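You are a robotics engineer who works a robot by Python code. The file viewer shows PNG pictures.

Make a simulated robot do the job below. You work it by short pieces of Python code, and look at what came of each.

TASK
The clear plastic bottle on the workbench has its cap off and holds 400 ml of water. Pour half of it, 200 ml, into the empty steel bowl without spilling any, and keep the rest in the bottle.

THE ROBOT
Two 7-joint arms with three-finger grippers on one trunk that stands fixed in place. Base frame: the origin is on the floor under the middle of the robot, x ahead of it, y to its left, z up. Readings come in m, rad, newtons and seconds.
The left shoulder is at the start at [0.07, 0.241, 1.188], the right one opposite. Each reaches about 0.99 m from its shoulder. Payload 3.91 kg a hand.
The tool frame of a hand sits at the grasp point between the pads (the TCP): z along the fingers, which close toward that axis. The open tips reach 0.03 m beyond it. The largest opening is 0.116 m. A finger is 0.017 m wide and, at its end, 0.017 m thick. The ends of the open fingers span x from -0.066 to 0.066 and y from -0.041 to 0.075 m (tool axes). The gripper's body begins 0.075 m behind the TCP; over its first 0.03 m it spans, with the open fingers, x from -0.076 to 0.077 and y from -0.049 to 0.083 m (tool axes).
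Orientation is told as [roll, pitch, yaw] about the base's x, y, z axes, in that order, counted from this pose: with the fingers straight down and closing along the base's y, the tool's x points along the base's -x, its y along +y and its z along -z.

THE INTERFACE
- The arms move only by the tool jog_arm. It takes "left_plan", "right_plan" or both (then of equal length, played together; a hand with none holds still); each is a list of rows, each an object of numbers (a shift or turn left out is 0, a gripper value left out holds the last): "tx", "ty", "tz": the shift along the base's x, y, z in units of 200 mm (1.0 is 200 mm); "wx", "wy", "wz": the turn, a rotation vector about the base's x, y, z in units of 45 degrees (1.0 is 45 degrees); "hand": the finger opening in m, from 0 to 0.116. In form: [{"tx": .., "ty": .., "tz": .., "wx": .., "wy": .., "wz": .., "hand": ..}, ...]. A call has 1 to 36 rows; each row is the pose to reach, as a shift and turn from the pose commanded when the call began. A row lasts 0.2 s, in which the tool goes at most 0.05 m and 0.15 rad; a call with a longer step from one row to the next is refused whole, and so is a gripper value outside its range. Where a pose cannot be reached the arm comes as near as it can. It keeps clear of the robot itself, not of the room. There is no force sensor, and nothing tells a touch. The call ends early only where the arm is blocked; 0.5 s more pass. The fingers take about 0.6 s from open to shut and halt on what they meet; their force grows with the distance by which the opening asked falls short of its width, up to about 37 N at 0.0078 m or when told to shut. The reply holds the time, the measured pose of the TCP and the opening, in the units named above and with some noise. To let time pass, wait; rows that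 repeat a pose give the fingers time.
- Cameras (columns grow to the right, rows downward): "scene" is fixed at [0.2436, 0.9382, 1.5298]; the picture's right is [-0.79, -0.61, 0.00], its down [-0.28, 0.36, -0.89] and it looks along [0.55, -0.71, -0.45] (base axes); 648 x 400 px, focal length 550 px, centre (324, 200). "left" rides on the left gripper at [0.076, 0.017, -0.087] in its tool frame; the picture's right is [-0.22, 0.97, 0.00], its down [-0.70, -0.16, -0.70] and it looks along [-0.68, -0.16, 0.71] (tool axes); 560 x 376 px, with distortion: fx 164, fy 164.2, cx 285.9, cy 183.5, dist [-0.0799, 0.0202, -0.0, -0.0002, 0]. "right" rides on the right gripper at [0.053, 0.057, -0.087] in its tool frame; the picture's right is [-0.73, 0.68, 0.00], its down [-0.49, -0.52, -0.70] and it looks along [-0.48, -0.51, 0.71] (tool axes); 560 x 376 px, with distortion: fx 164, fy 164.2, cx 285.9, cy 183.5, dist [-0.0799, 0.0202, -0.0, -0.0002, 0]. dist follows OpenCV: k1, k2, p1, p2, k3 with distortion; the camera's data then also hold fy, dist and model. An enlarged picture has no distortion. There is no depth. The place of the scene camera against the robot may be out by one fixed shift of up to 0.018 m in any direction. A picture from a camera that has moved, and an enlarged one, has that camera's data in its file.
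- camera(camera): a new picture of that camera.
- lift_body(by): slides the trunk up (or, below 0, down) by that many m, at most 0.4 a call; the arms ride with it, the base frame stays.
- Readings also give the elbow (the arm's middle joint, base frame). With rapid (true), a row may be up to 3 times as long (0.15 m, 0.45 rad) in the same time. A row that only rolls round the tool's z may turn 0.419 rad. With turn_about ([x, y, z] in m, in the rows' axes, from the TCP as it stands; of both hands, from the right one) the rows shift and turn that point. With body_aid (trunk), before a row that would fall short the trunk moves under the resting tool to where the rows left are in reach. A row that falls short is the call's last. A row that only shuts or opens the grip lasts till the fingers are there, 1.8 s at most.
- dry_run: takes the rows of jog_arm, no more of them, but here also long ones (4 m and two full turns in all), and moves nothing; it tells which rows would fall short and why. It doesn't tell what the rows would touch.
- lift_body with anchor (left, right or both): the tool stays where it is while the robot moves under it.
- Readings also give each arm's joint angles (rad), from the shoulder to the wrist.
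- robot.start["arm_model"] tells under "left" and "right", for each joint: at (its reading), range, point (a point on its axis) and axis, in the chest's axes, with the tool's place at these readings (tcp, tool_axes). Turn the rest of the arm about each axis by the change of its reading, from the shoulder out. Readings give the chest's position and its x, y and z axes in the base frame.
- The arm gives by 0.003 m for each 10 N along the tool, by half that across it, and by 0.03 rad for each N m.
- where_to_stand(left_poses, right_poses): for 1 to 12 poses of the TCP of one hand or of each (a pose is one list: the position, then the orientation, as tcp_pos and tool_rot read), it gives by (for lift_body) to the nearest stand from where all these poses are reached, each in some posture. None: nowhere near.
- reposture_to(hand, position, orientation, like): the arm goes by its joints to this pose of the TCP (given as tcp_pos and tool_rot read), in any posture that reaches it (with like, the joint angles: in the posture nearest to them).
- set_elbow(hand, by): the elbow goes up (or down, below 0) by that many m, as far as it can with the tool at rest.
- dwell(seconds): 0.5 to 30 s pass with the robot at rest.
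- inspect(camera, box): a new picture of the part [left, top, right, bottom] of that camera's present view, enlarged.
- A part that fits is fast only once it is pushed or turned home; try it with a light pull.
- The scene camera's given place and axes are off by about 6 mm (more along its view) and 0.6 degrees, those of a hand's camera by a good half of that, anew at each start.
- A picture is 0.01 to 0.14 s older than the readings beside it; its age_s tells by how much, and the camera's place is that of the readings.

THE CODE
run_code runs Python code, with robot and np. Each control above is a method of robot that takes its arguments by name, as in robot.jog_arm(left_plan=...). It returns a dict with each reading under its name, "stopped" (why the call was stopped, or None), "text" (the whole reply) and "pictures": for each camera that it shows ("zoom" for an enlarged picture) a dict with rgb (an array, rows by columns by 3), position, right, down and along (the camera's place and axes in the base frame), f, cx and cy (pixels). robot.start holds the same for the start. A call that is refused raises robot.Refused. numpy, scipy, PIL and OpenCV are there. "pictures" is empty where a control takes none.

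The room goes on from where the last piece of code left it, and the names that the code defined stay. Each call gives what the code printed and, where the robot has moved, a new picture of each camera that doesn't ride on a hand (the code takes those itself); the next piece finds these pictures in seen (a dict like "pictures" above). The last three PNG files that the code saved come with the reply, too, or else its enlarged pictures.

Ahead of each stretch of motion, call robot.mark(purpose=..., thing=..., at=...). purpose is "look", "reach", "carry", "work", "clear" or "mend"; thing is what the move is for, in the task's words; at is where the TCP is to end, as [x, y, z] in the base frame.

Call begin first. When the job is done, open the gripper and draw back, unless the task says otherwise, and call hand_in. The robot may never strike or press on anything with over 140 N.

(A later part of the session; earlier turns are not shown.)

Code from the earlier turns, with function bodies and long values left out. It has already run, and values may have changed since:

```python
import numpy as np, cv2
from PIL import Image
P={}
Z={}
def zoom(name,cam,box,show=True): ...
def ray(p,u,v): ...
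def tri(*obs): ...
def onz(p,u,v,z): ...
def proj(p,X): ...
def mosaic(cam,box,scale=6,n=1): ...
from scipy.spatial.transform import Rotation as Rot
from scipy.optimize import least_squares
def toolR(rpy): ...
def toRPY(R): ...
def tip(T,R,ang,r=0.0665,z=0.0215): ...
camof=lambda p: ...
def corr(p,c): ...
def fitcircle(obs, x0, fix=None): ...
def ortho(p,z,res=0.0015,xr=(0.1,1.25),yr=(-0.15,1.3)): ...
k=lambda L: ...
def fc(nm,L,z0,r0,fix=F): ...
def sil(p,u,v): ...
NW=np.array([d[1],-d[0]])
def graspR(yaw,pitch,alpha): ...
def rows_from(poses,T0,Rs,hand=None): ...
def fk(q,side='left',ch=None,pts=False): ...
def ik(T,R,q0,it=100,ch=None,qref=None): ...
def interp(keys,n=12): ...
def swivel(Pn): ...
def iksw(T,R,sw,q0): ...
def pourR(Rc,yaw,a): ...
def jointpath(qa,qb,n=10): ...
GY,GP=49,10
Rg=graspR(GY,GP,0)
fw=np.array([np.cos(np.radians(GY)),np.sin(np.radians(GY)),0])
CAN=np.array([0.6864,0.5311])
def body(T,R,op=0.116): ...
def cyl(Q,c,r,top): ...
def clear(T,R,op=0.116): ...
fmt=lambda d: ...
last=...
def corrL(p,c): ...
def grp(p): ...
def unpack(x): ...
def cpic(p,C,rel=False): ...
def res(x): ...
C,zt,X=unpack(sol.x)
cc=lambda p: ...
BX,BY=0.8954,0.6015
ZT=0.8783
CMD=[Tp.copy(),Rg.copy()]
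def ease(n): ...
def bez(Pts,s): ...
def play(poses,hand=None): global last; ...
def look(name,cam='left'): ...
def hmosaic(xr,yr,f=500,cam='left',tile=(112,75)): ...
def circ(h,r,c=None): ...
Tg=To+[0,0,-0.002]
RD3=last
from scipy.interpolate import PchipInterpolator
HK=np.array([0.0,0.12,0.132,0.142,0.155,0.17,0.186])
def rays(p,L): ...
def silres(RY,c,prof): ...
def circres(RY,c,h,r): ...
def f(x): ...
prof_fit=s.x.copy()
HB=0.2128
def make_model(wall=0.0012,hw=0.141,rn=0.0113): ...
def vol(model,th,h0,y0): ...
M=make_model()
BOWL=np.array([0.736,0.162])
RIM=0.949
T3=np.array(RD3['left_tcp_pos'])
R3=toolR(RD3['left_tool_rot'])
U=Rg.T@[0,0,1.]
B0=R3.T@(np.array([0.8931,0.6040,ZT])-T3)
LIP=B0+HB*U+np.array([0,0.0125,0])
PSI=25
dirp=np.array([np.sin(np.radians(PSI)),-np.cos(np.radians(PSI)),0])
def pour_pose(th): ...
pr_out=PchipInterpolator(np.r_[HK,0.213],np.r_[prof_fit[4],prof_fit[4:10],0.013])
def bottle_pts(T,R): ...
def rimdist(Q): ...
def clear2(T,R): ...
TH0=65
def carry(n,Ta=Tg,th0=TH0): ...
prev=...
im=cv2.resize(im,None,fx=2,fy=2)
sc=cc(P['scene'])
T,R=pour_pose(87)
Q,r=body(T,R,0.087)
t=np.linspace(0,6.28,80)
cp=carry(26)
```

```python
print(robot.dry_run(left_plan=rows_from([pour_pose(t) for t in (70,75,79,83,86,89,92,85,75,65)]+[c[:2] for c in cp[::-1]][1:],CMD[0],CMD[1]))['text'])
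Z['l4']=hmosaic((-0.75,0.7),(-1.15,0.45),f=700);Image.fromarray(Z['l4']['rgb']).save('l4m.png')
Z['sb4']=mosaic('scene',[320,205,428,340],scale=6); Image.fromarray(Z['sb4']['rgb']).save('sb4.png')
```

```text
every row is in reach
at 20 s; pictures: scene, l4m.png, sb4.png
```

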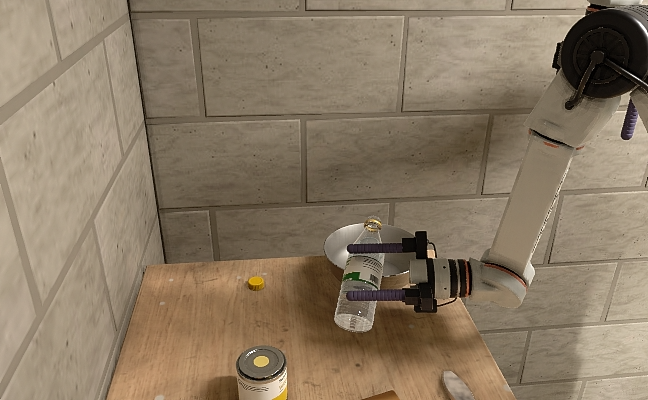

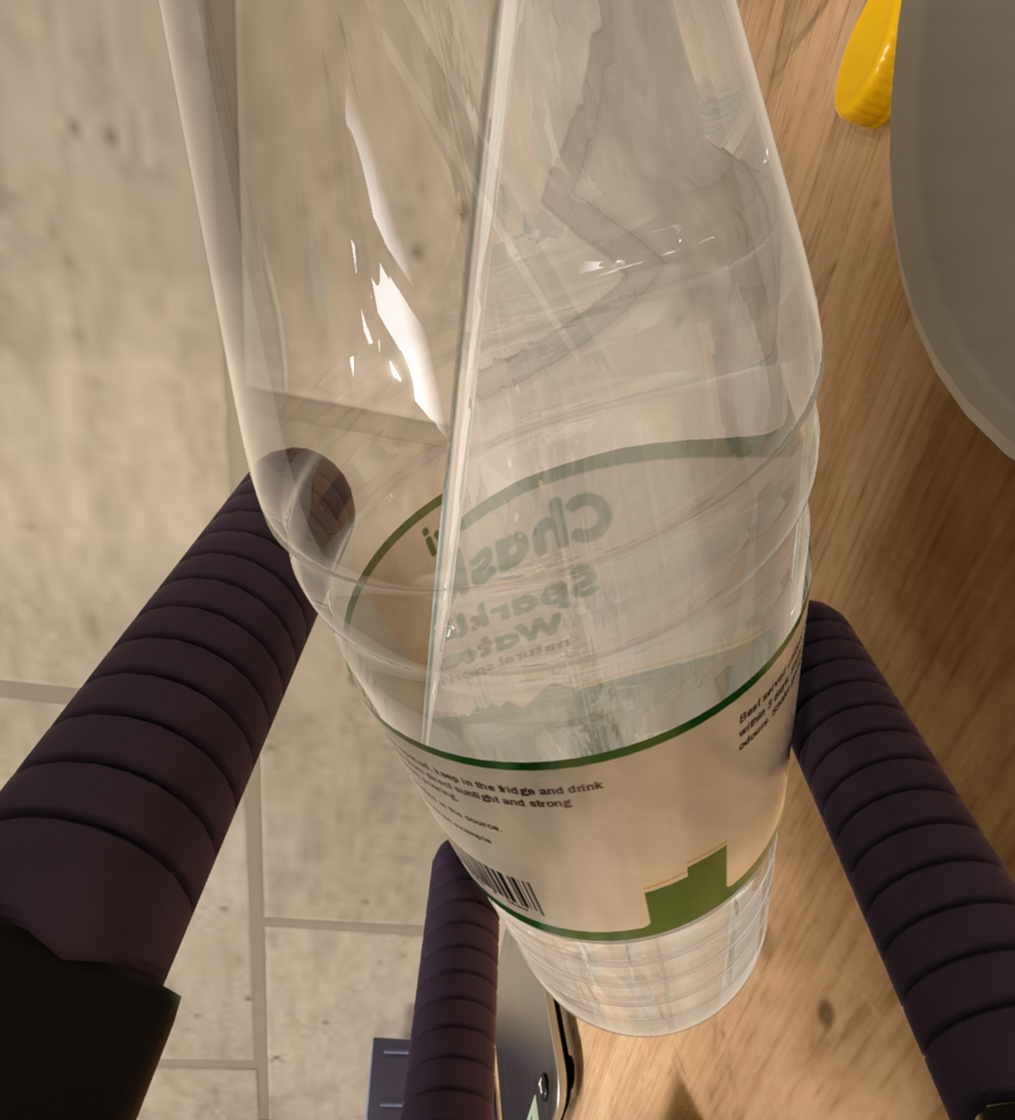

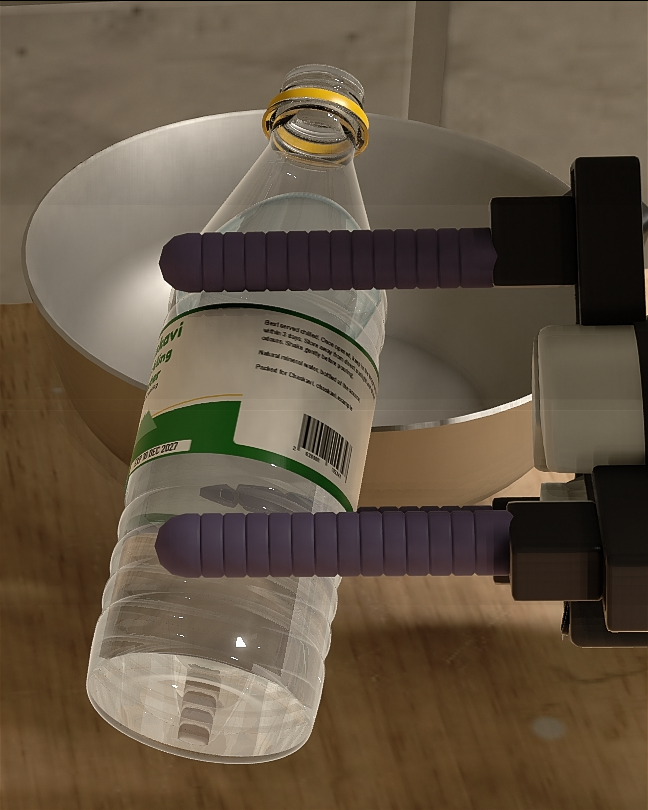

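```python
def camB(p): return np.c_[p['right'],p['down'],p['along']]
def dn(p,L):
    L=np.array(L,float);d=np.c_[(L[:,0]-p['cx'])/p['f'],(L[:,1]-p['cy'])/p['f'],np.ones(len(L))];return d/np.linalg.norm(d,axis=1)[:,None]
l3=corrL(Z['l3'],C['l']);l4=corrL(Z['l4'],C['l'])
# subpixel silhouettes from l3 (upright) along rows
g3=cv2.GaussianBlur(Z['l3']['rgb'].astype('f4').mean(2),(0,0),1.2);g4=cv2.GaussianBlur(Z['l4']['rgb'].astype('f4').mean(2),(0,0),1.2)
def snap(g,u,v,sign,w=8,axis=0):
    if axis==0: pr=g[v-2:v+3,u-w:u+w+1].mean(0)
    else: pr=g[v-w:v+w+1,u-2:u+3].mean(1)
    d=np.gradient(pr)*sign;i=int(np.clip(d.argmax(),1,len(d)-2));o=i-w+0.5*(d[i-1]-d[i+1])/(d[i-1]-2*d[i]+d[i+1])
    return (u+o+.5,v+.5) if axis==0 else (u+.5,v+o+.5)
silL=[snap(g3,u,v,1) for u,v in [(162,6),(176,95),(190,180),(205,265),(222,350),(240,440),(262,512)]]
silR=[snap(g4,u,v,-1) for u,v in [(741,6),(770,110),(800,220),(817,300),(822,355)]]
silB=[snap(g4,u,v,-1) for u,v in [(790,770),(783,810)]]+[snap(g3,u,v,1) for u,v in [(415,788),(445,835)]]
ltop=[snap(g3,u,v,-1,axis=1) for u,v in [(420,744),(470,757),(540,763),(600,755),(660,738),(720,705),(770,662)]]+[snap(g4,u,v,-1,axis=1) for u,v in [(372,555),(400,523),(430,502)]]
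lbot=[snap(g3,u,v,1,axis=1) for u,v in [(510,915),(550,933),(600,941),(660,933),(710,913),(750,883)]]
wat3=[(258,430),(290,372),(370,312),(480,260),(600,231),(690,224),(770,248),(808,310),(785,368),(690,440),(560,498),(400,526),(300,505)]
print(np.round(silL,1).tolist(),np.round(silR,1).tolist(),np.round(silB,1).tolist(),np.round(ltop,1).tolist(),np.round(lbot,1).tolist())
# bottle frame in camera coords: columns (e1 = toward the hand's left = up when pouring, e2, axis); origin base centre
Bc=camB(l3);lft=np.array([-np.sin(np.radians(GY)),np.cos(np.radians(GY)),0])
Rb0=Bc.T@np.c_[lft,np.cross([0,0,1.],lft),[0,0,1.]];ob0=Bc.T@(np.array([0.8931,0.6035,ZT])-l3['position'])
def bpose(x): 
    Rb=Rb0@Rot.from_rotvec([x[3],x[4],0]).as_matrix();piv=np.array([0,0,0.13]);return Rb,ob0+Rb0@(x[:3]+piv)-Rb@piv
def inb(x,p,L):
    Rb,ob=bpose(x);return -Rb.T@ob,dn(p,L)@Rb
def f(x):
    rk=x[5:11];prof=PchipInterpolator(HK,np.r_[rk[0],rk]);r=[]
    o,D=inb(x,l3,silL+silR+silB)
    for d in D:
        t0=-(o[:2]@d[:2])/(d[:2]@d[:2]);Q=o+(t0+np.linspace(-0.04,0.04,321))[:,None]*d
        r.append((np.linalg.norm(Q[:,:2],axis=1)-prof(np.clip(Q[:,2],0,0.186))).min()/0.00015)
    for L,h,rr,sg in((ltop,x[11],rk[0],0.00015),(lbot,x[12],rk[0],0.0003),(wat3,x[13],x[14],0.0004)):
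        o,D=inb(x,l3,L);r+=list((np.linalg.norm((o+D*((h-o[2])/D[:,2])[:,None])[:,:2],axis=1)-rr)/sg)
    r+=list((rk-prof_fit[4:10])/0.0003)+[(x[11]-0.1135)/0.001,(x[12]-0.0645)/0.0015,(x[13]-0.141)/0.0007,x[3]/0.01,x[4]/0.01]
    return np.array(r)
s=least_squares(f,np.r_[np.zeros(5),prof_fit[4:10],0.1135,0.0645,0.141,0.029],x_scale=1e-3);xb=s.x
print(xb,np.sqrt(np.mean(s.fun**2)));print(s.fun.round(1));print('sd',np.sqrt(np.diag(np.linalg.inv(s.jac.T@s.jac))))
print('camera in bottle frame',inb(xb,l3,[(0,0)])[0])
```

```text
[[159.9, 6.5], [176.4, 95.5], [192.3, 180.5], [208.6, 265.5], [224.8, 350.5], [242.7, 440.5], [263.3, 512.5]] [[737.8, 6.5], [766.3, 110.5], [796.8, 220.5], [816.9, 300.5], [822.1, 355.5]] [[789.5, 770.5], [782.9, 810.5], [407.3, 788.5], [449.0, 835.5]] [[420.5, 742.9], [470.5, 757.7], [540.5, 761.6], [600.5, 753.2], [660.5, 733.8], [720.5, 701.7], [770.5, 658.7], [372.5, 557.6], [400.5, 525.9], [430.5, 501.4]] [[510.5, 914.6], [550.5, 933.3], [600.5, 941.0], [660.5, 933.2], [710.5, 910.9], [750.5, 877.5]]
[ 0.0019 -0.0005 -0.0012 -0.0069  0.0012  0.0323  0.0317  0.0298  0.0252  0.0197  0.0131  0.1138  0.0633  0.1423  0.0289] 1.291229322046087
[ 0.  -0.2 -0.1  0.2  0.2 -0.4  0.  -0.3  0.1 -0.5  0.7 -0.6  0.4 -1.4  6.8 -4.6 -1.  -0.5  0.1  0.6  0.4  0.2 -0.2 -1.4 -0.   1.  -0.5  0.1  0.2  0.3  0.1  0.  -0.5
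  0.4 -1.3 -0.4 -0.3  2.1  0.4  0.5  1.1 -0.6 -0.5  0.  -0.8  1.  -0.5 -0.6 -0.4 -0.7  0.1  0.3 -0.8  1.8 -0.7  0.1]
sd [0.     0.0004 0.0004 0.002  0.0012 0.0002 0.0002 0.0002 0.0002 0.0002 0.0003 0.0005 0.0008 0.0004 0.0002]
camera in bottle frame [-0.0056  0.0811  0.1744]
at 20 s; pictures: none, as the robot has not moved
```

```python
silB=silB[:2]
s=least_squares(f,xb,x_scale=1e-3);xb=s.x
print(xb,np.sqrt(np.mean(s.fun**2)));print('sd',np.sqrt(np.diag(np.linalg.inv(s.jac.T@s.jac))))
Rb,ob=bpose(xb);OC=-Rb.T@ob;print('camera in bottle frame',OC)
prof_fit[4:10]=xb[5:11]
M=make_model(wall=0.001,hw=float(xb[13]));print('floor',M[2],'cap',vol(M,0.001,0.3,0))
def upvec(p): return Rb.T@camB(corrL(p,C['l'])).T@np.array([0,0,1.])
def level(p,L,model=None,far=False,verbose=True):
    """near-wall waterline pixels -> volume for each pixel"""
    model=M if model is None else model
    up=upvec(p);th=np.degrees(np.arccos(up[2]));D=dn(p,L)@Rb;out=[]
    t=np.linspace(0.01,0.25,4801)
    for d in D:
        Q=OC+t[:,None]*d;ins=np.linalg.norm(Q[:,:2],axis=1)<np.interp(Q[:,2],model[0],model[1])
        if not ins.any(): out.append((np.nan,)*3);continue
        q=Q[np.where(ins)[0][-1 if far else 0]];lv=q@up
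        out.append((q[2],lv,vol(model,th,0.0,lv/np.sin(np.radians(th)))))
    out=np.array(out)
    if verbose: print('tilt %.2f'%th,'up',up,'camera level %.4f'%(OC@up),'\n h',out[:,0].round(3),'\n lv',out[:,1].round(4),'\n V',out[:,2].round(0))
    return out
def waterline(p,V,model=None):
    model=M if model is None else model
    from scipy.optimize import brentq
    up=upvec(p);th=np.degrees(np.arccos(up[2]));lv=brentq(lambda l:vol(model,th,0,l/np.sin(np.radians(th)))-V,-0.05,0.25)
    n=up[:2]/np.linalg.norm(up[:2]);m=np.array([-n[1],n[0]]);h,r=model[0][::10],model[1][::10]
    y=(lv-h*up[2])/np.linalg.norm(up[:2]);ok=np.abs(y)<r;out=[]
    for sg in (1,-1):
        w=sg*np.sqrt(r[ok]**2-y[ok]**2);Q=np.c_[np.outer(y[ok],n)+np.outer(w,m),h[ok]];Xc=Q@Rb.T+ob
        out.append(np.c_[p['cx']+p['f']*Xc[:,0]/Xc[:,2],p['cy']+p['f']*Xc[:,1]/Xc[:,2]])
    return out
im=Z['l4']['rgb'].copy()
for V,col in((390,(0,0,255)),(400,(255,0,0)),(410,(0,160,0))):
    for u,v in waterline(Z['l4'],V)[0][::2]: cv2.circle(im,(int(u),int(v)),1,col,-1)
Image.fromarray(im[0:800,330:630]).resize((600,1600),Image.BICUBIC).save('l4o.png')
level(Z['l4'],[(497,5),(483,150),(466,290),(446,460),(433,600),(423,735)]);level(Z['l4'],[(523,5),(503,150),(484,290),(461,460),(446,600),(432,735)]);
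```

```text
[ 0.0019 -0.0007 -0.0012 -0.0086  0.0015  0.0323  0.0317  0.0298  0.0252  0.0197  0.0131  0.1137  0.0628  0.1422  0.0289] 0.6697036325958581
sd [0.0001 0.0004 0.0004 0.0027 0.0015 0.0002 0.0002 0.0002 0.0002 0.0002 0.0003 0.0005 0.0008 0.0004 0.0002]
camera in bottle frame [-0.0056  0.0811  0.1746]
floor 0.0115 cap 473.4745556498871
tilt 64.63 up [ 0.9035 -0.0055  0.4285] camera level 0.0693 
 h [0.168 0.162 0.156 0.147 0.135 0.114] 
 lv [0.0672 0.0671 0.0671 0.0672 0.0669 0.0658] 
 V [406. 405. 405. 406. 404. 399.]
tilt 64.63 up [ 0.9035 -0.0055  0.4285] camera level 0.0693 
 h [0.167 0.162 0.156 0.147 0.135 0.115] 
 lv [0.0657 0.0658 0.0659 0.066  0.0657 0.0648] 
 V [399. 399. 400. 400. 399. 395.]
at 20 s; pictures: l4o.png
```

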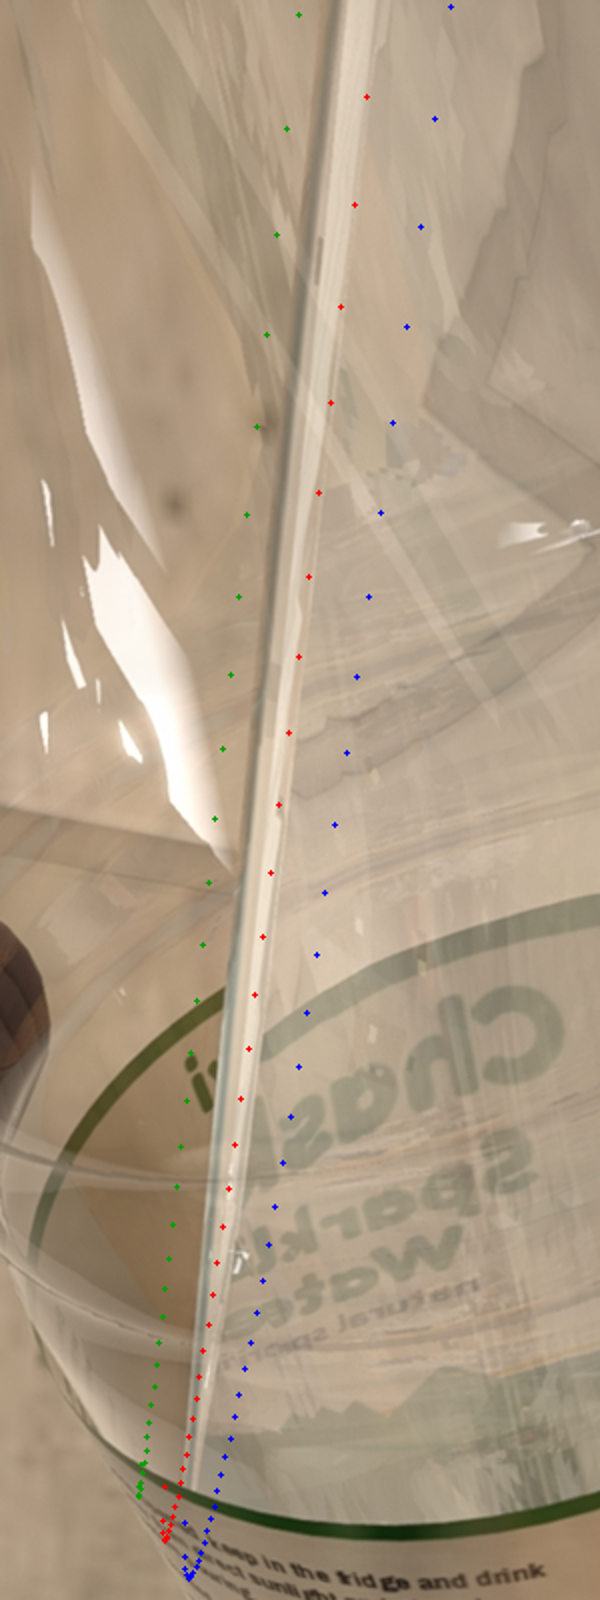

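```python
import time
print([(th,round(vol(M,th-0.37,HB,-0.0113))) for th in (76,80,83,84,85,86,87,88)])
LOG=[]
def snapshot(tag):
    a=robot.inspect(camera='left',box=[230,85,398,198]);b=robot.inspect(camera='scene',box=[315,215,445,295])
    LOG.append(dict(tag=tag,clock=last['clock'],l=a['pictures']['zoom'],s=b['pictures']['zoom'],txt=a['text']))
tt=np.arange(1,23)*0.2
ths=PchipInterpolator([0,0.3,1.4,4.0,4.4],[65,66.2,75.5,84.5,85])(tt)
robot.mark(purpose='work',thing='pour water into the steel bowl',at=[float(v) for v in pour_pose(87)[0]])
play([pour_pose(t) for t in ths]);snapshot('a')
last=robot.dwell(seconds=0.5);snapshot('b');print(last['clock'])
for e in LOG: print(e['txt'])
Image.fromarray(np.vstack([e['l']['rgb'] for e in LOG])).resize((1120,1500),Image.BICUBIC).save('pl.png')
Image.fromarray(np.vstack([e['s']['rgb'] for e in LOG])).save('ps.png')
```

```text
[(76, 393), (80, 333), (83, 274), (84, 253), (85, 232), (86, 211), (87, 190), (88, 170)]
t 24.2 stopped None T [0.6586 0.3129 0.9999] err [ 0.0009  0.0007 -0.0008] roterr [-0.0042 -0.001   0.0035] open 0.087 q [2.231, -0.105, 0.094, 2.075, 0.218, 1.751, 1.011] elbow [0.381, 0.1982, 1.3865]
24.8
3.15 times; it has an f, cx and cy of its own
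3.15 times; it has an f, cx and cy of its own
at 25 s; pictures: scene, pl.png, ps.png
```

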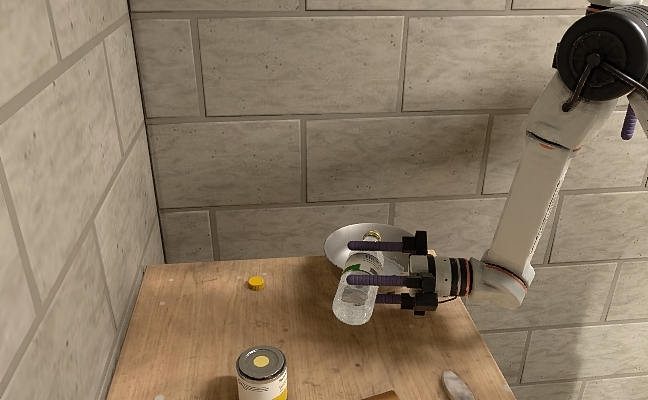

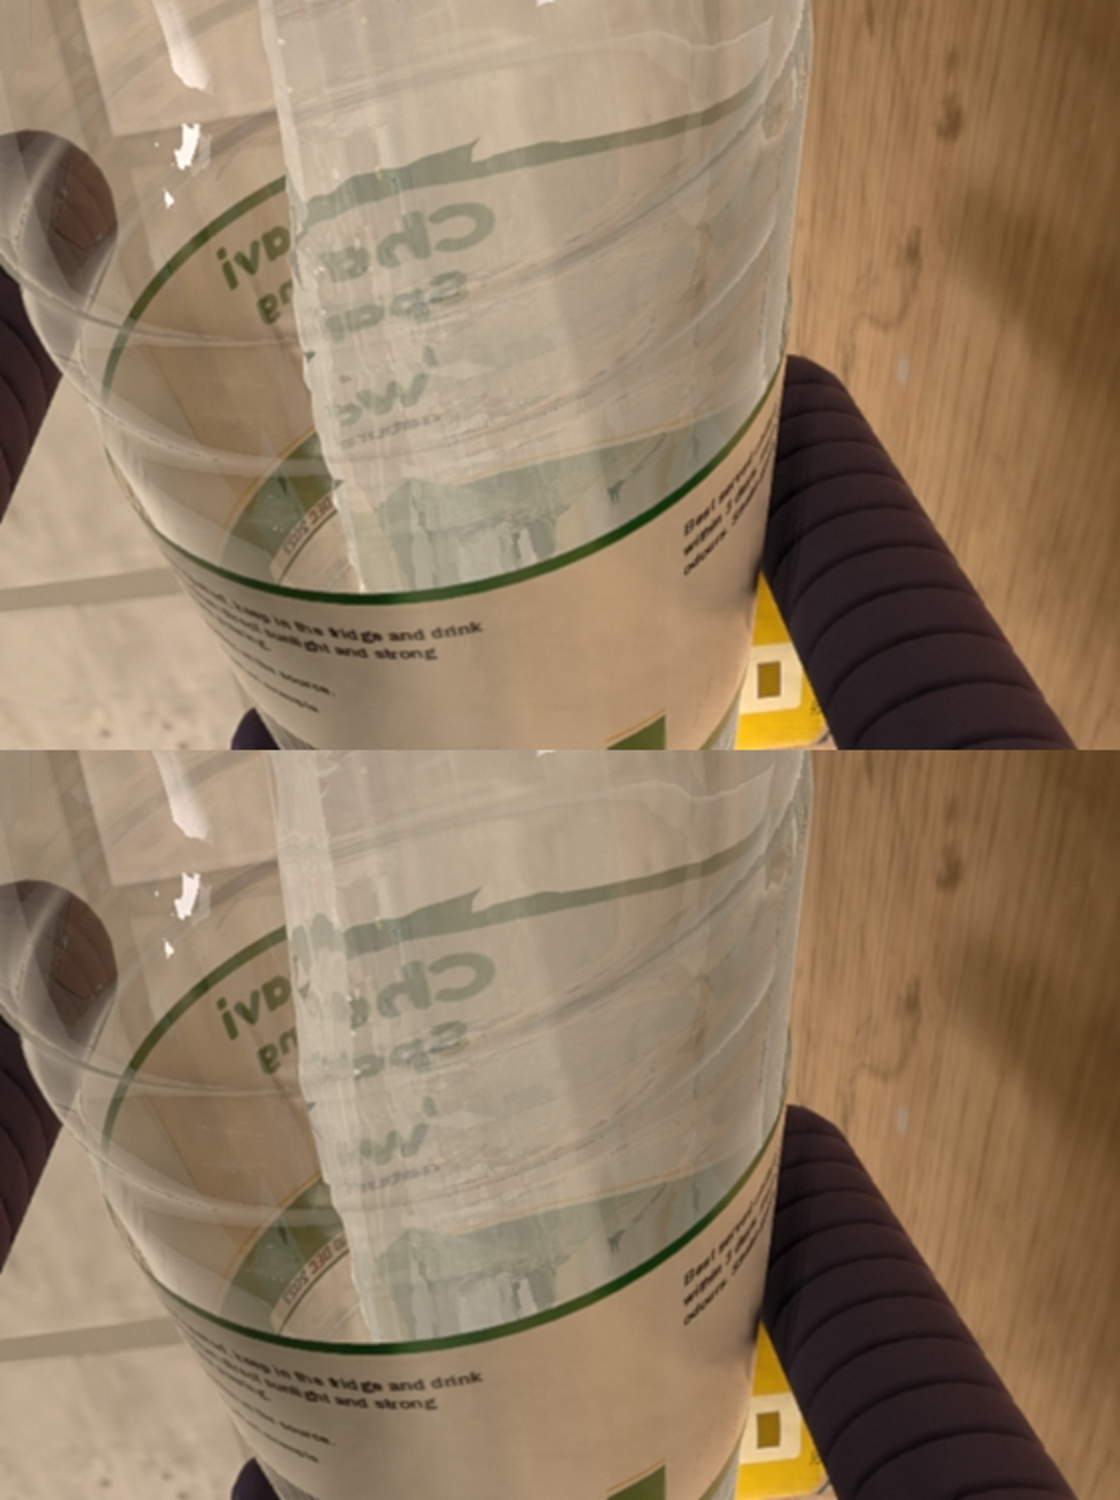

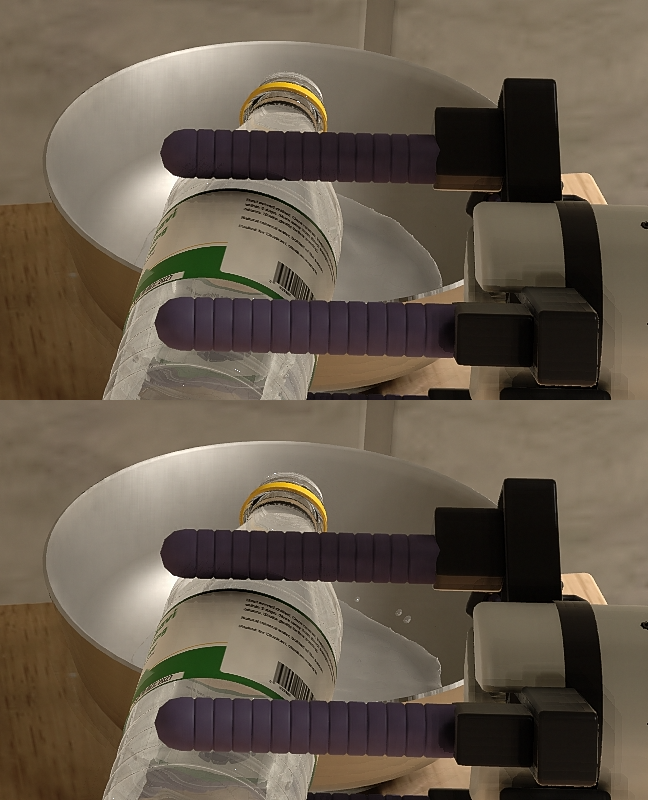

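```python
snapshot('c')
h2=lambda L,dy=0:[(u/2,(v-dy)/2) for u,v in L]
level(LOG[0]['l'],h2([(262,10),(275,100),(286,180),(296,280),(306,370),(332,480),(358,585)]))
level(LOG[1]['l'],h2([(270,760),(280,850),(290,930),(296,1030),(303,1110),(338,1230),(368,1335)],750))
Image.fromarray(LOG[2]['l']['rgb']).resize((1120,750),Image.BICUBIC).save('pl.png')
Image.fromarray(LOG[2]['s']['rgb']).resize((1296,800),Image.BICUBIC).save('ps.png')
```

```text
tilt 84.77 up [0.9958 0.0007 0.0912] camera level 0.0104 
 h [0.152 0.149 0.145 0.14  0.134 0.125 0.113] 
 lv [0.0165 0.0166 0.0168 0.0173 0.0178 0.0177 0.0177] 
 V [315. 316. 318. 323. 329. 328. 327.]
tilt 84.75 up [0.9958 0.0007 0.0915] camera level 0.0105 
 h [0.152 0.149 0.145 0.14  0.135 0.125 0.113] 
 lv [0.0161 0.0164 0.0166 0.0173 0.0179 0.0174 0.0169] 
 V [311. 314. 316. 323. 329. 324. 319.]
at 27 s; pictures: pl.png, ps.png
```

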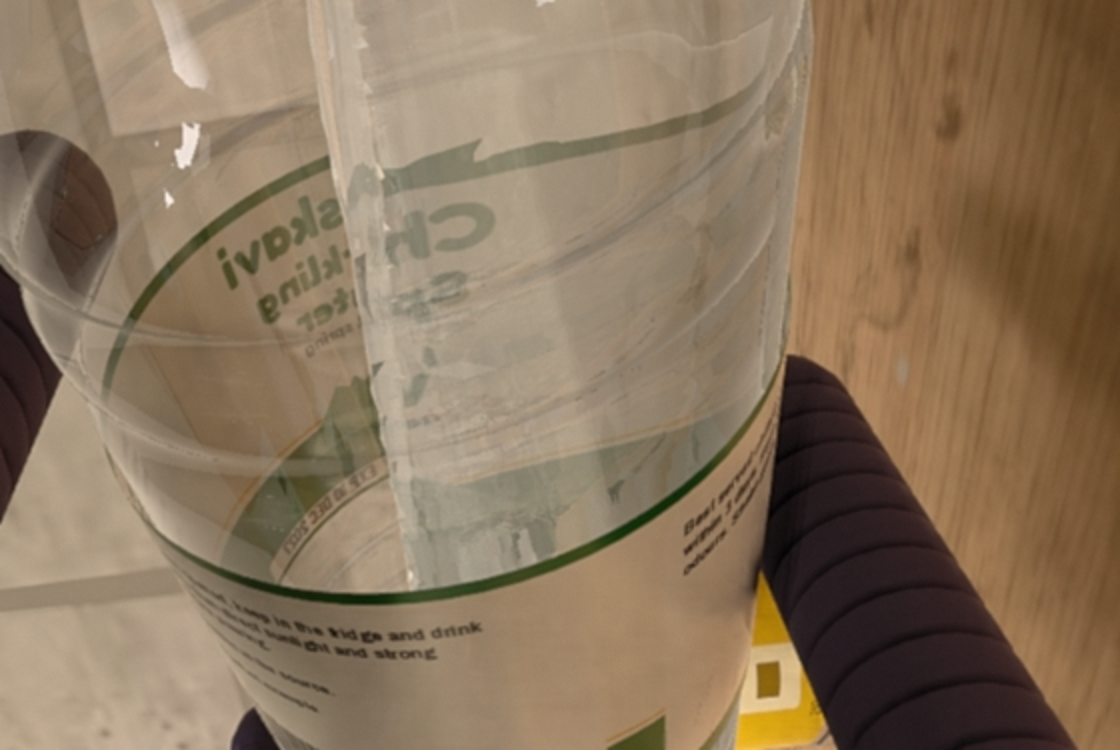

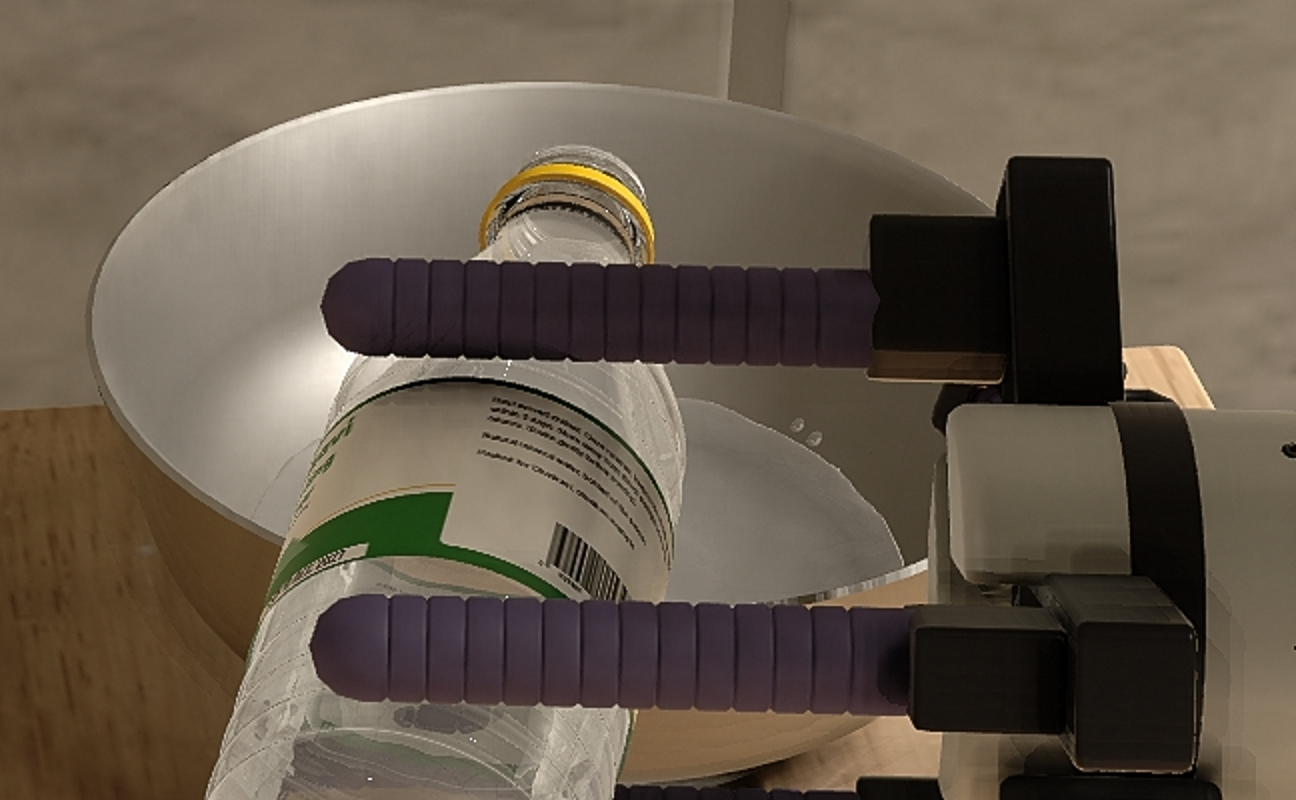

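```python
snapshot('d')
level(LOG[2]['l'],h2([(310,10),(322,100),(335,180),(358,280),(370,370),(393,480),(408,585)]))
Image.fromarray(LOG[3]['l']['rgb']).resize((1120,750),Image.BICUBIC).save('pl.png')
Image.fromarray(LOG[3]['s']['rgb']).resize((1296,800),Image.BICUBIC).save('ps.png')
look('l5')
```

```text
tilt 84.74 up [0.9958 0.0007 0.0917] camera level 0.0105 
 h [0.152 0.148 0.144 0.139 0.133 0.125 0.113] 
 lv [0.0142 0.0142 0.0142 0.0138 0.0139 0.0136 0.0139] 
 V [291. 292. 291. 287. 289. 285. 288.]
at 30 s; pictures: pl.png, ps.png, l5.png
```

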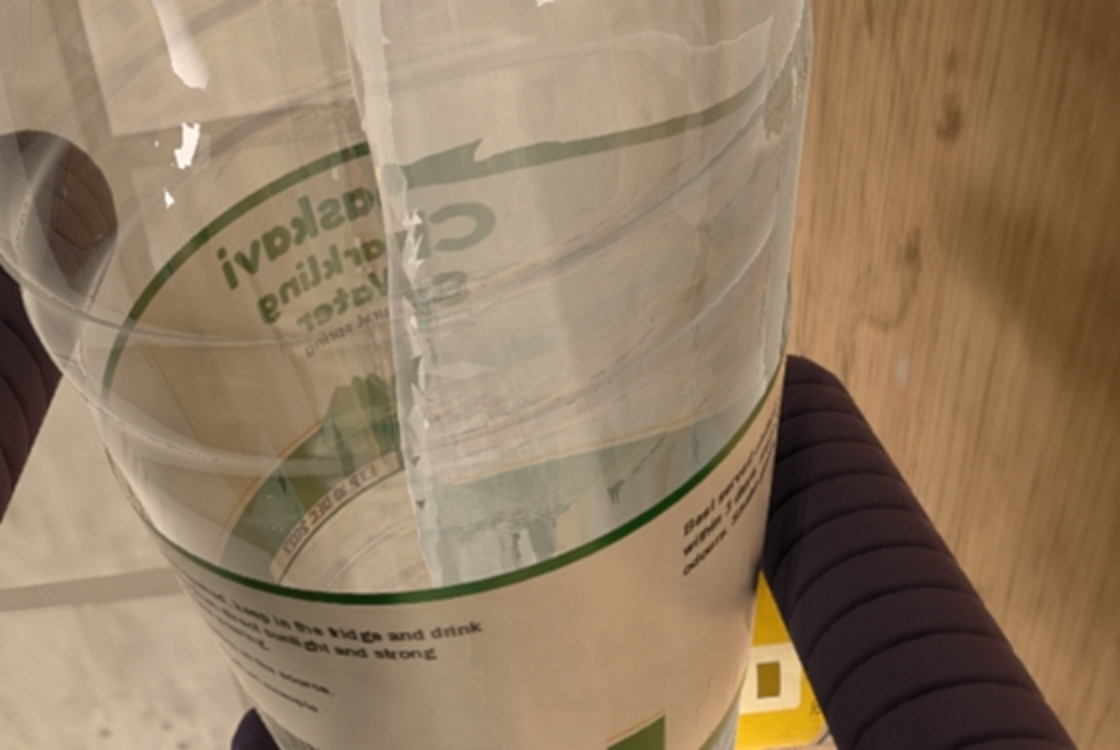

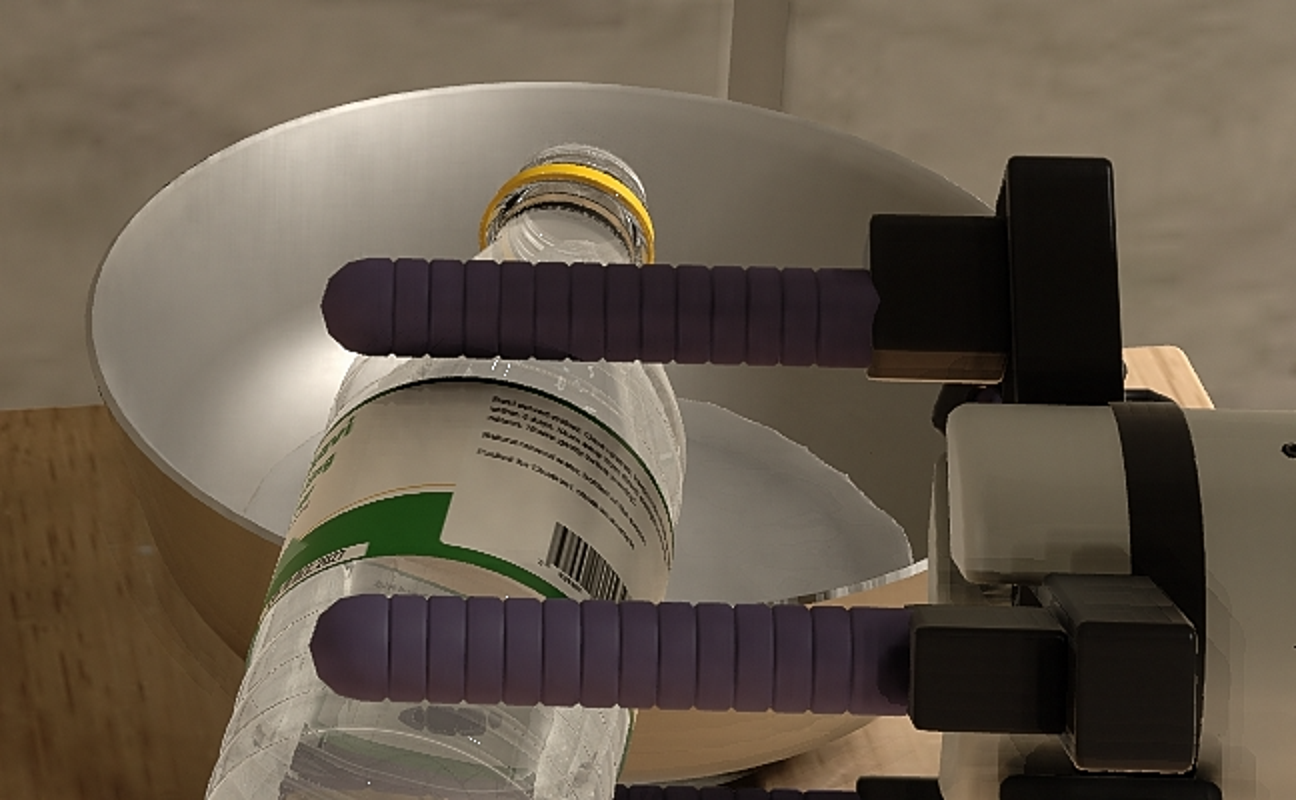

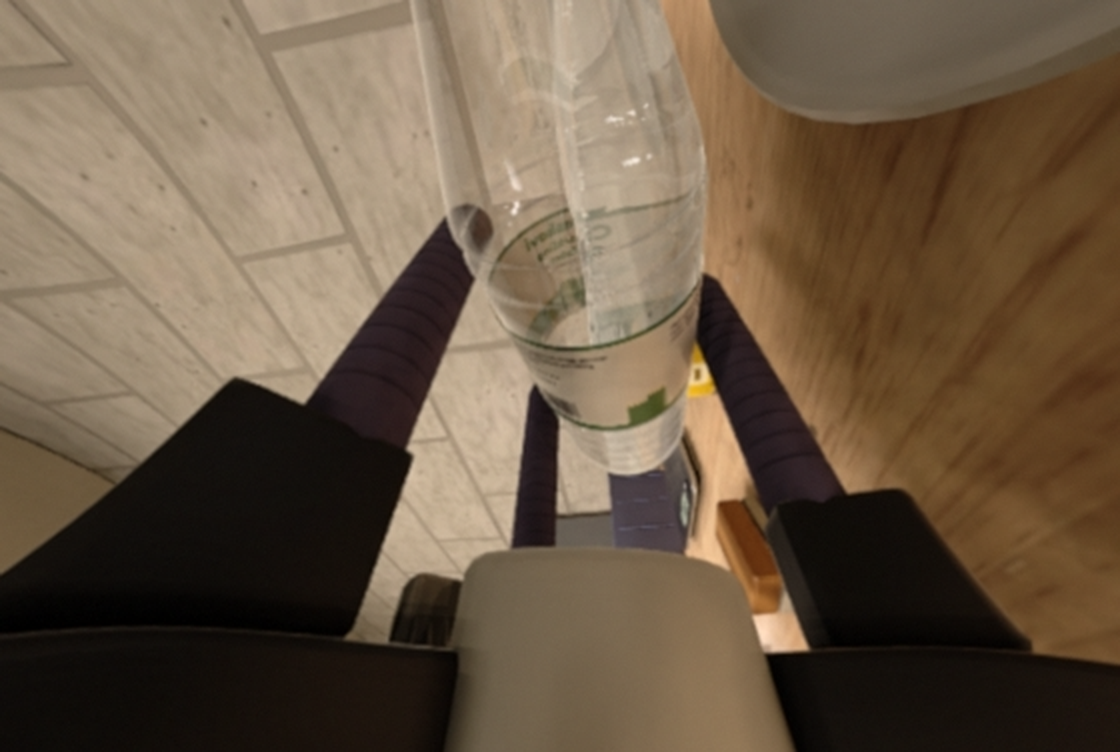

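```python
from scipy.ndimage import map_coordinates
def autolevel(p,lo=170,hi=345):
    g=cv2.GaussianBlur(p['rgb'][...,2].astype('f4'),(0,0),1.0);up=upvec(p);th=np.degrees(np.arccos(up[2]))
    h=np.linspace(0.116,0.151,50);r=np.interp(h,M[0],M[1]);n=up[:2]/np.linalg.norm(up[:2]);m=np.array([-n[1],n[0]])
    lvs=0.085*up[2]+np.arange(-0.008,0.012,0.0001)
    y=(lvs[:,None]-h*up[2])/np.linalg.norm(up[:2]);w=np.sqrt(np.maximum(r*r-y*y,0))
    Q=np.stack([y*n[0]+w*m[0],y*n[1]+w*m[1],h+0*y],-1)@Rb.T+ob
    u=p['cx']+p['f']*Q[...,0]/Q[...,2]-.5;v=p['cy']+p['f']*Q[...,1]/Q[...,2]-.5
    val=lambda du:map_coordinates(g,[v,u+du],order=1,mode='nearest')
    sc=np.clip((val(2)+val(4)+val(6)-val(-2)-val(-4)-val(-6))/3,-30,30).mean(1);i=sc.argmax()
    return vol(M,th,0,lvs[i]/np.sin(np.radians(th))),sc[i]
t0=time.time();print([np.round(autolevel(e['l']),1) for e in LOG],time.time()-t0)
level(LOG[3]['l'],h2([(340,10),(362,100),(375,180),(388,280),(398,370),(410,480),(432,585)]))
TG=np.arange(60,93,0.5);VS=np.array([vol(M,t-0.26,HB,-0.0113) for t in TG])
def simflow(V,ts,th,kq=0.0034,off=0,pw=2):
    out=[]
    for a,dt in zip(th,np.r_[0,np.diff(ts)]):
        V-=dt*kq*50**(2-pw)*max(V-np.interp(a,TG,VS)-off,0)**pw;out.append(V)
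    return np.array(out)
ts=np.arange(0,13,0.02);th=np.interp(ts-0.25,np.r_[0,tt],np.r_[65,ths])
for kq in (0.0028,0.0034,0.004): print(kq,np.interp(np.array([24.2,24.8,27.1,29.4,32])-19.6,ts,simflow(400,ts,th,kq)).round(0))
```

```text
[array([327.9,  22.3]), array([320.8,  24.7]), array([291.1,  23.7]), array([272.5,  22.8])] 0.05001544952392578
tilt 84.74 up [0.9958 0.0007 0.0917] camera level 0.0105 
 h [0.152 0.148 0.144 0.139 0.133 0.124 0.113] 
 lv [0.0127 0.0122 0.0121 0.0121 0.0122 0.0125 0.012 ] 
 V [276. 270. 269. 269. 271. 274. 269.]
0.0028 [340. 323. 288. 272. 262.]
0.0034 [333. 315. 281. 266. 258.]
0.004 [327. 308. 276. 262. 254.]
at 30 s; pictures: none, as the robot has not moved
```

```python
def quick(tag):
    p=robot.inspect(camera='left',box=[230,85,398,198])['pictures']['zoom'];V,sc=autolevel(p)
    LOG.append(dict(tag=tag,clock=last['clock'],l=p,V=V));print(tag,last['clock'],round(V,1),round(float(sc),1));return V
robot.mark(purpose='work',thing='pour water into the steel bowl',at=[float(v) for v in pour_pose(88)[0]])
up_=[pour_pose(85+3*s) for s in ease(5)];back=[pour_pose(88-11*s) for s in np.array([0.1,0.3,0.5,0.68,0.84,0.95,1.0])]
play(up_);t_a=last['clock'];V=quick('e');Vm=254.;tp=t_a
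Vs88=float(np.interp(88,TG,VS))
for i in range(16):
    last=robot.dwell(seconds=0.5);V=quick(f'f{i}');dt=last['clock']-tp;tp=last['clock']
    Vm-=dt*0.0029*(Vm-Vs88)**2
    if abs(V-Vm)<18: Vm+=0.45*(V-Vm)
    print('   est',round(Vm,1))
    if Vm<=215: break
play(back);RD6=last
last=robot.dwell(seconds=1.0)
look('l6');snapshot('g')
Image.fromarray(np.vstack([LOG[-3]['l']['rgb'],LOG[-2]['l']['rgb']])).resize((1120,1500),Image.BICUBIC).save('pl.png')
Image.fromarray(LOG[-1]['s']['rgb']).resize((1296,800),Image.BICUBIC).save('ps.png')
```

```text
t 31.1 stopped None T [0.658  0.3108 1.0036] err [-0.     -0.0007 -0.0005] roterr [-0.0065  0.0012  0.0021] open 0.087 q [2.236, -0.12, 0.087, 2.077, 0.232, 1.745, 0.972] elbow [0.3788, 0.1928, 1.3891]
e 31.1 248.1 23.8
f0 31.7 241.8 24.1
   est 241.3
f1 32.3 234.4 23.6
   est 233.0
f2 32.8 227.1 25.9
   est 226.9
f3 33.4 225.0 22.1
   est 222.6
f4 34.0 222.9 20.8
   est 219.8
f5 34.6 221.8 21.9
   est 218.1
f6 35.1 217.6 23.5
   est 215.8
f7 35.7 213.5 26.8
   est 212.5
t 37.5 stopped None T [0.6588 0.3126 0.9906] err [ 0.0014 -0.0001 -0.0012] roterr [-0.0026  0.0026  0.004 ] open 0.087 q [2.213, -0.052, 0.119, 2.068, 0.182, 1.766, 1.107] elbow [0.3867, 0.216, 1.3858]
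at 39 s; pictures: scene, l6.png, pl.png, ps.png
```

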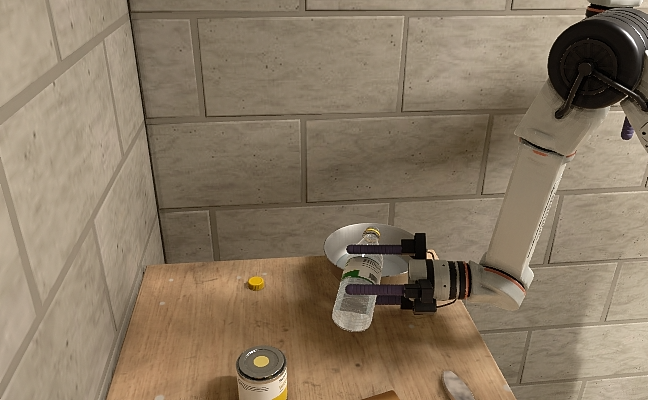

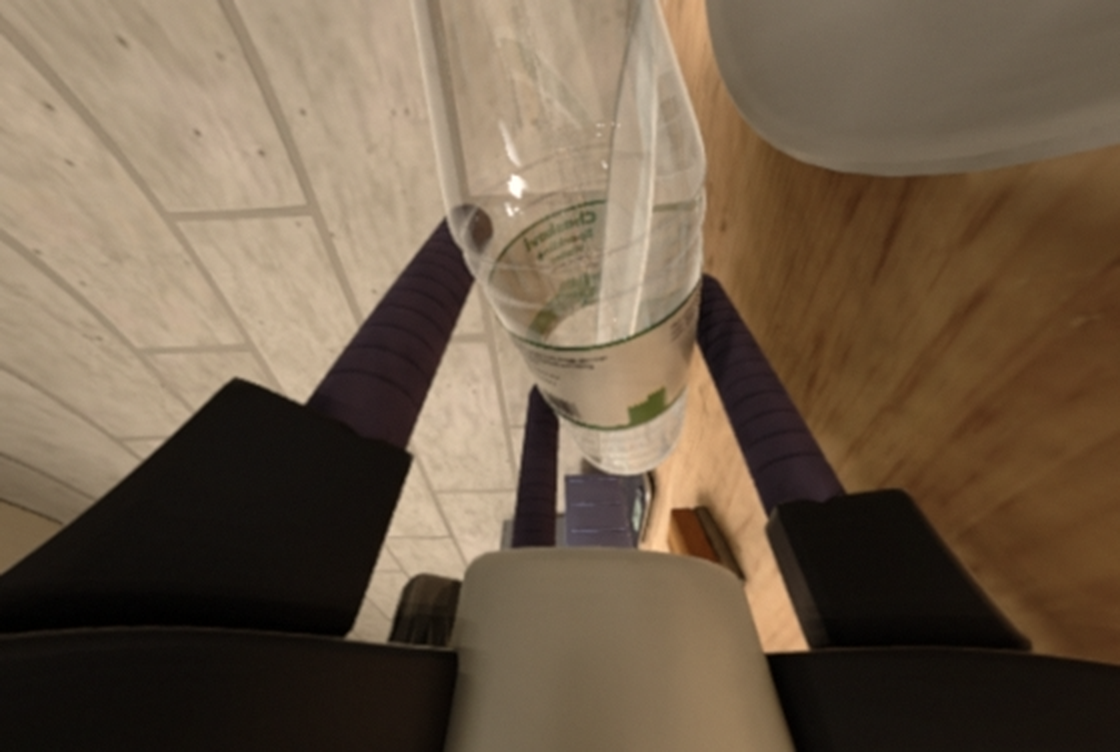

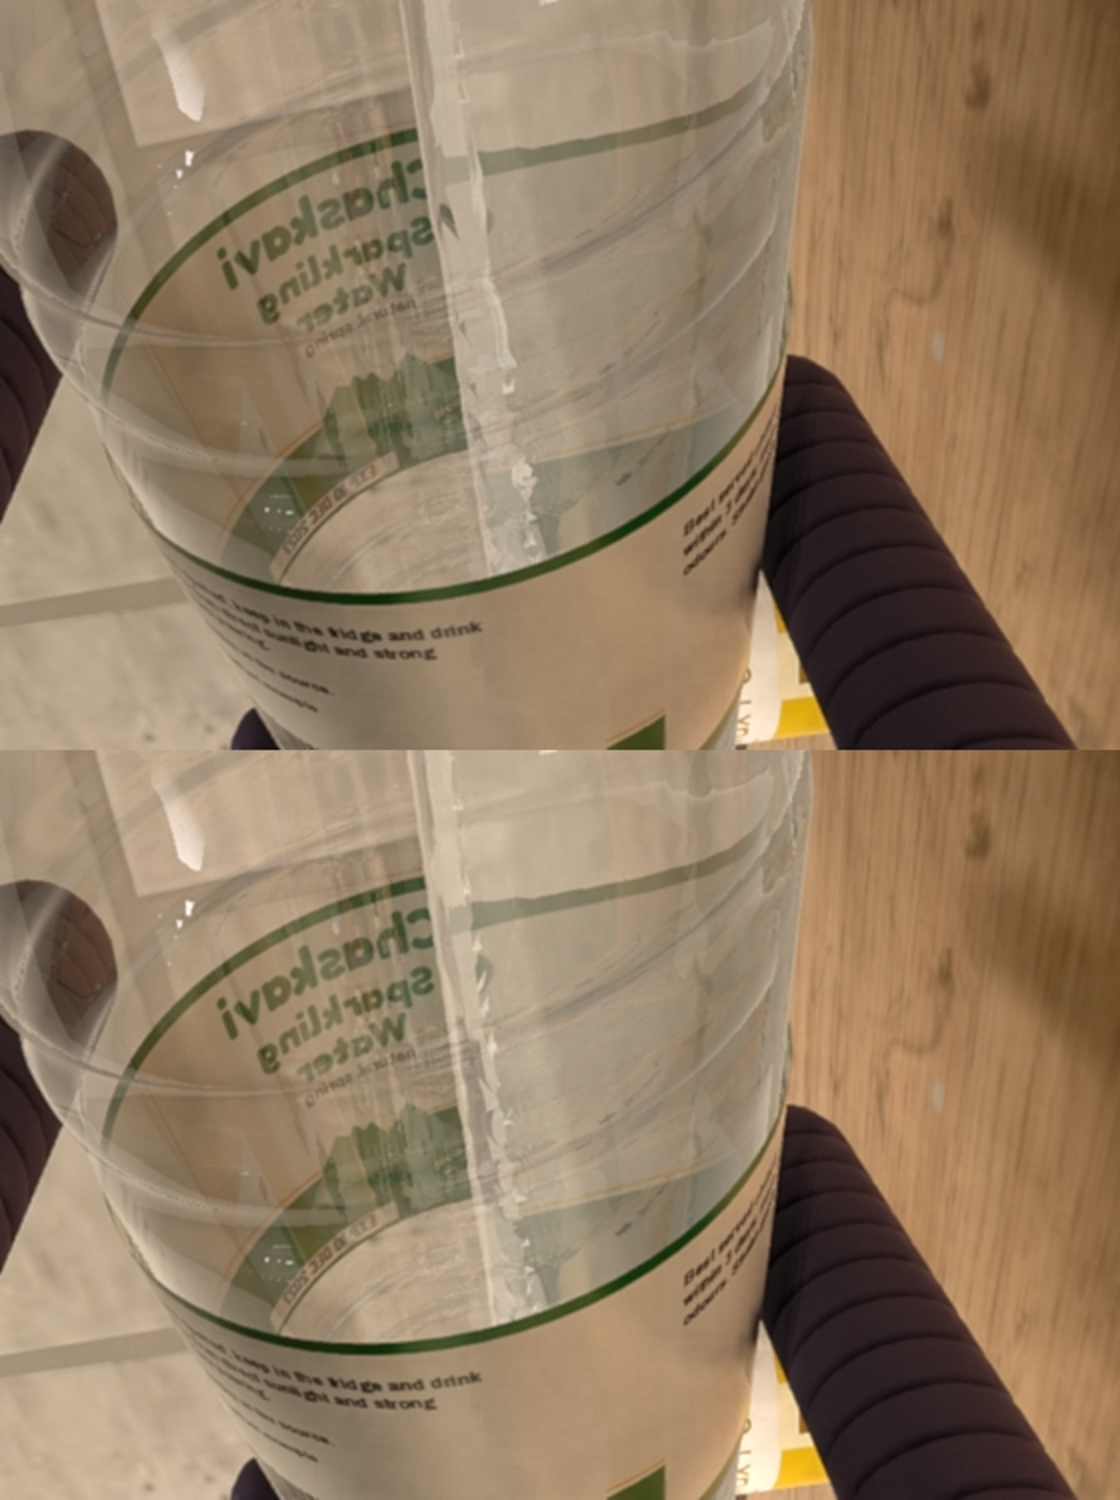

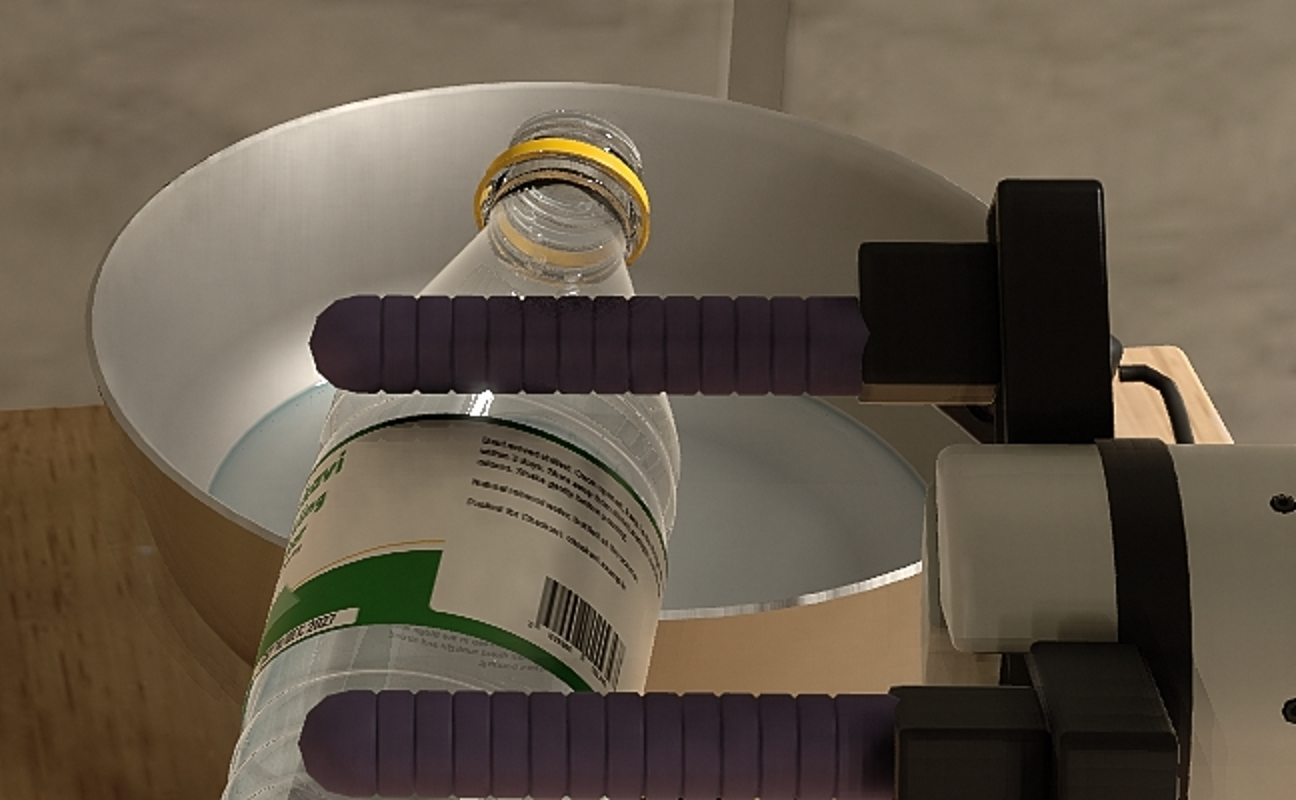

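```python
Z['l6']=hmosaic((-0.75,0.7),(-1.15,0.45),f=700);im=Z['l6']['rgb'].copy()
print(upvec(Z['l6']))
for V,col in((190,(0,0,255)),(200,(255,0,0)),(210,(0,160,0))):
    for side in (0,1):
        for u,v in waterline(Z['l6'],V)[side][::3]: cv2.circle(im,(int(u),int(v)),1,col,-1)
Image.fromarray(im[0:1060,480:830]).resize((700,2120),Image.BICUBIC).crop((0,0,700,1560)).save('l6o.png')
Image.fromarray(Z['l6']['rgb']).save('l6m.png')
Z['sb6']=mosaic('scene',[318,218,426,298],scale=6); Image.fromarray(Z['sb6']['rgb']).resize((1296,960),Image.BICUBIC).save('sb6.png')
```

```text
[ 0.9737 -0.0006  0.2275]
at 39 s; pictures: l6o.png, l6m.png, sb6.png
```

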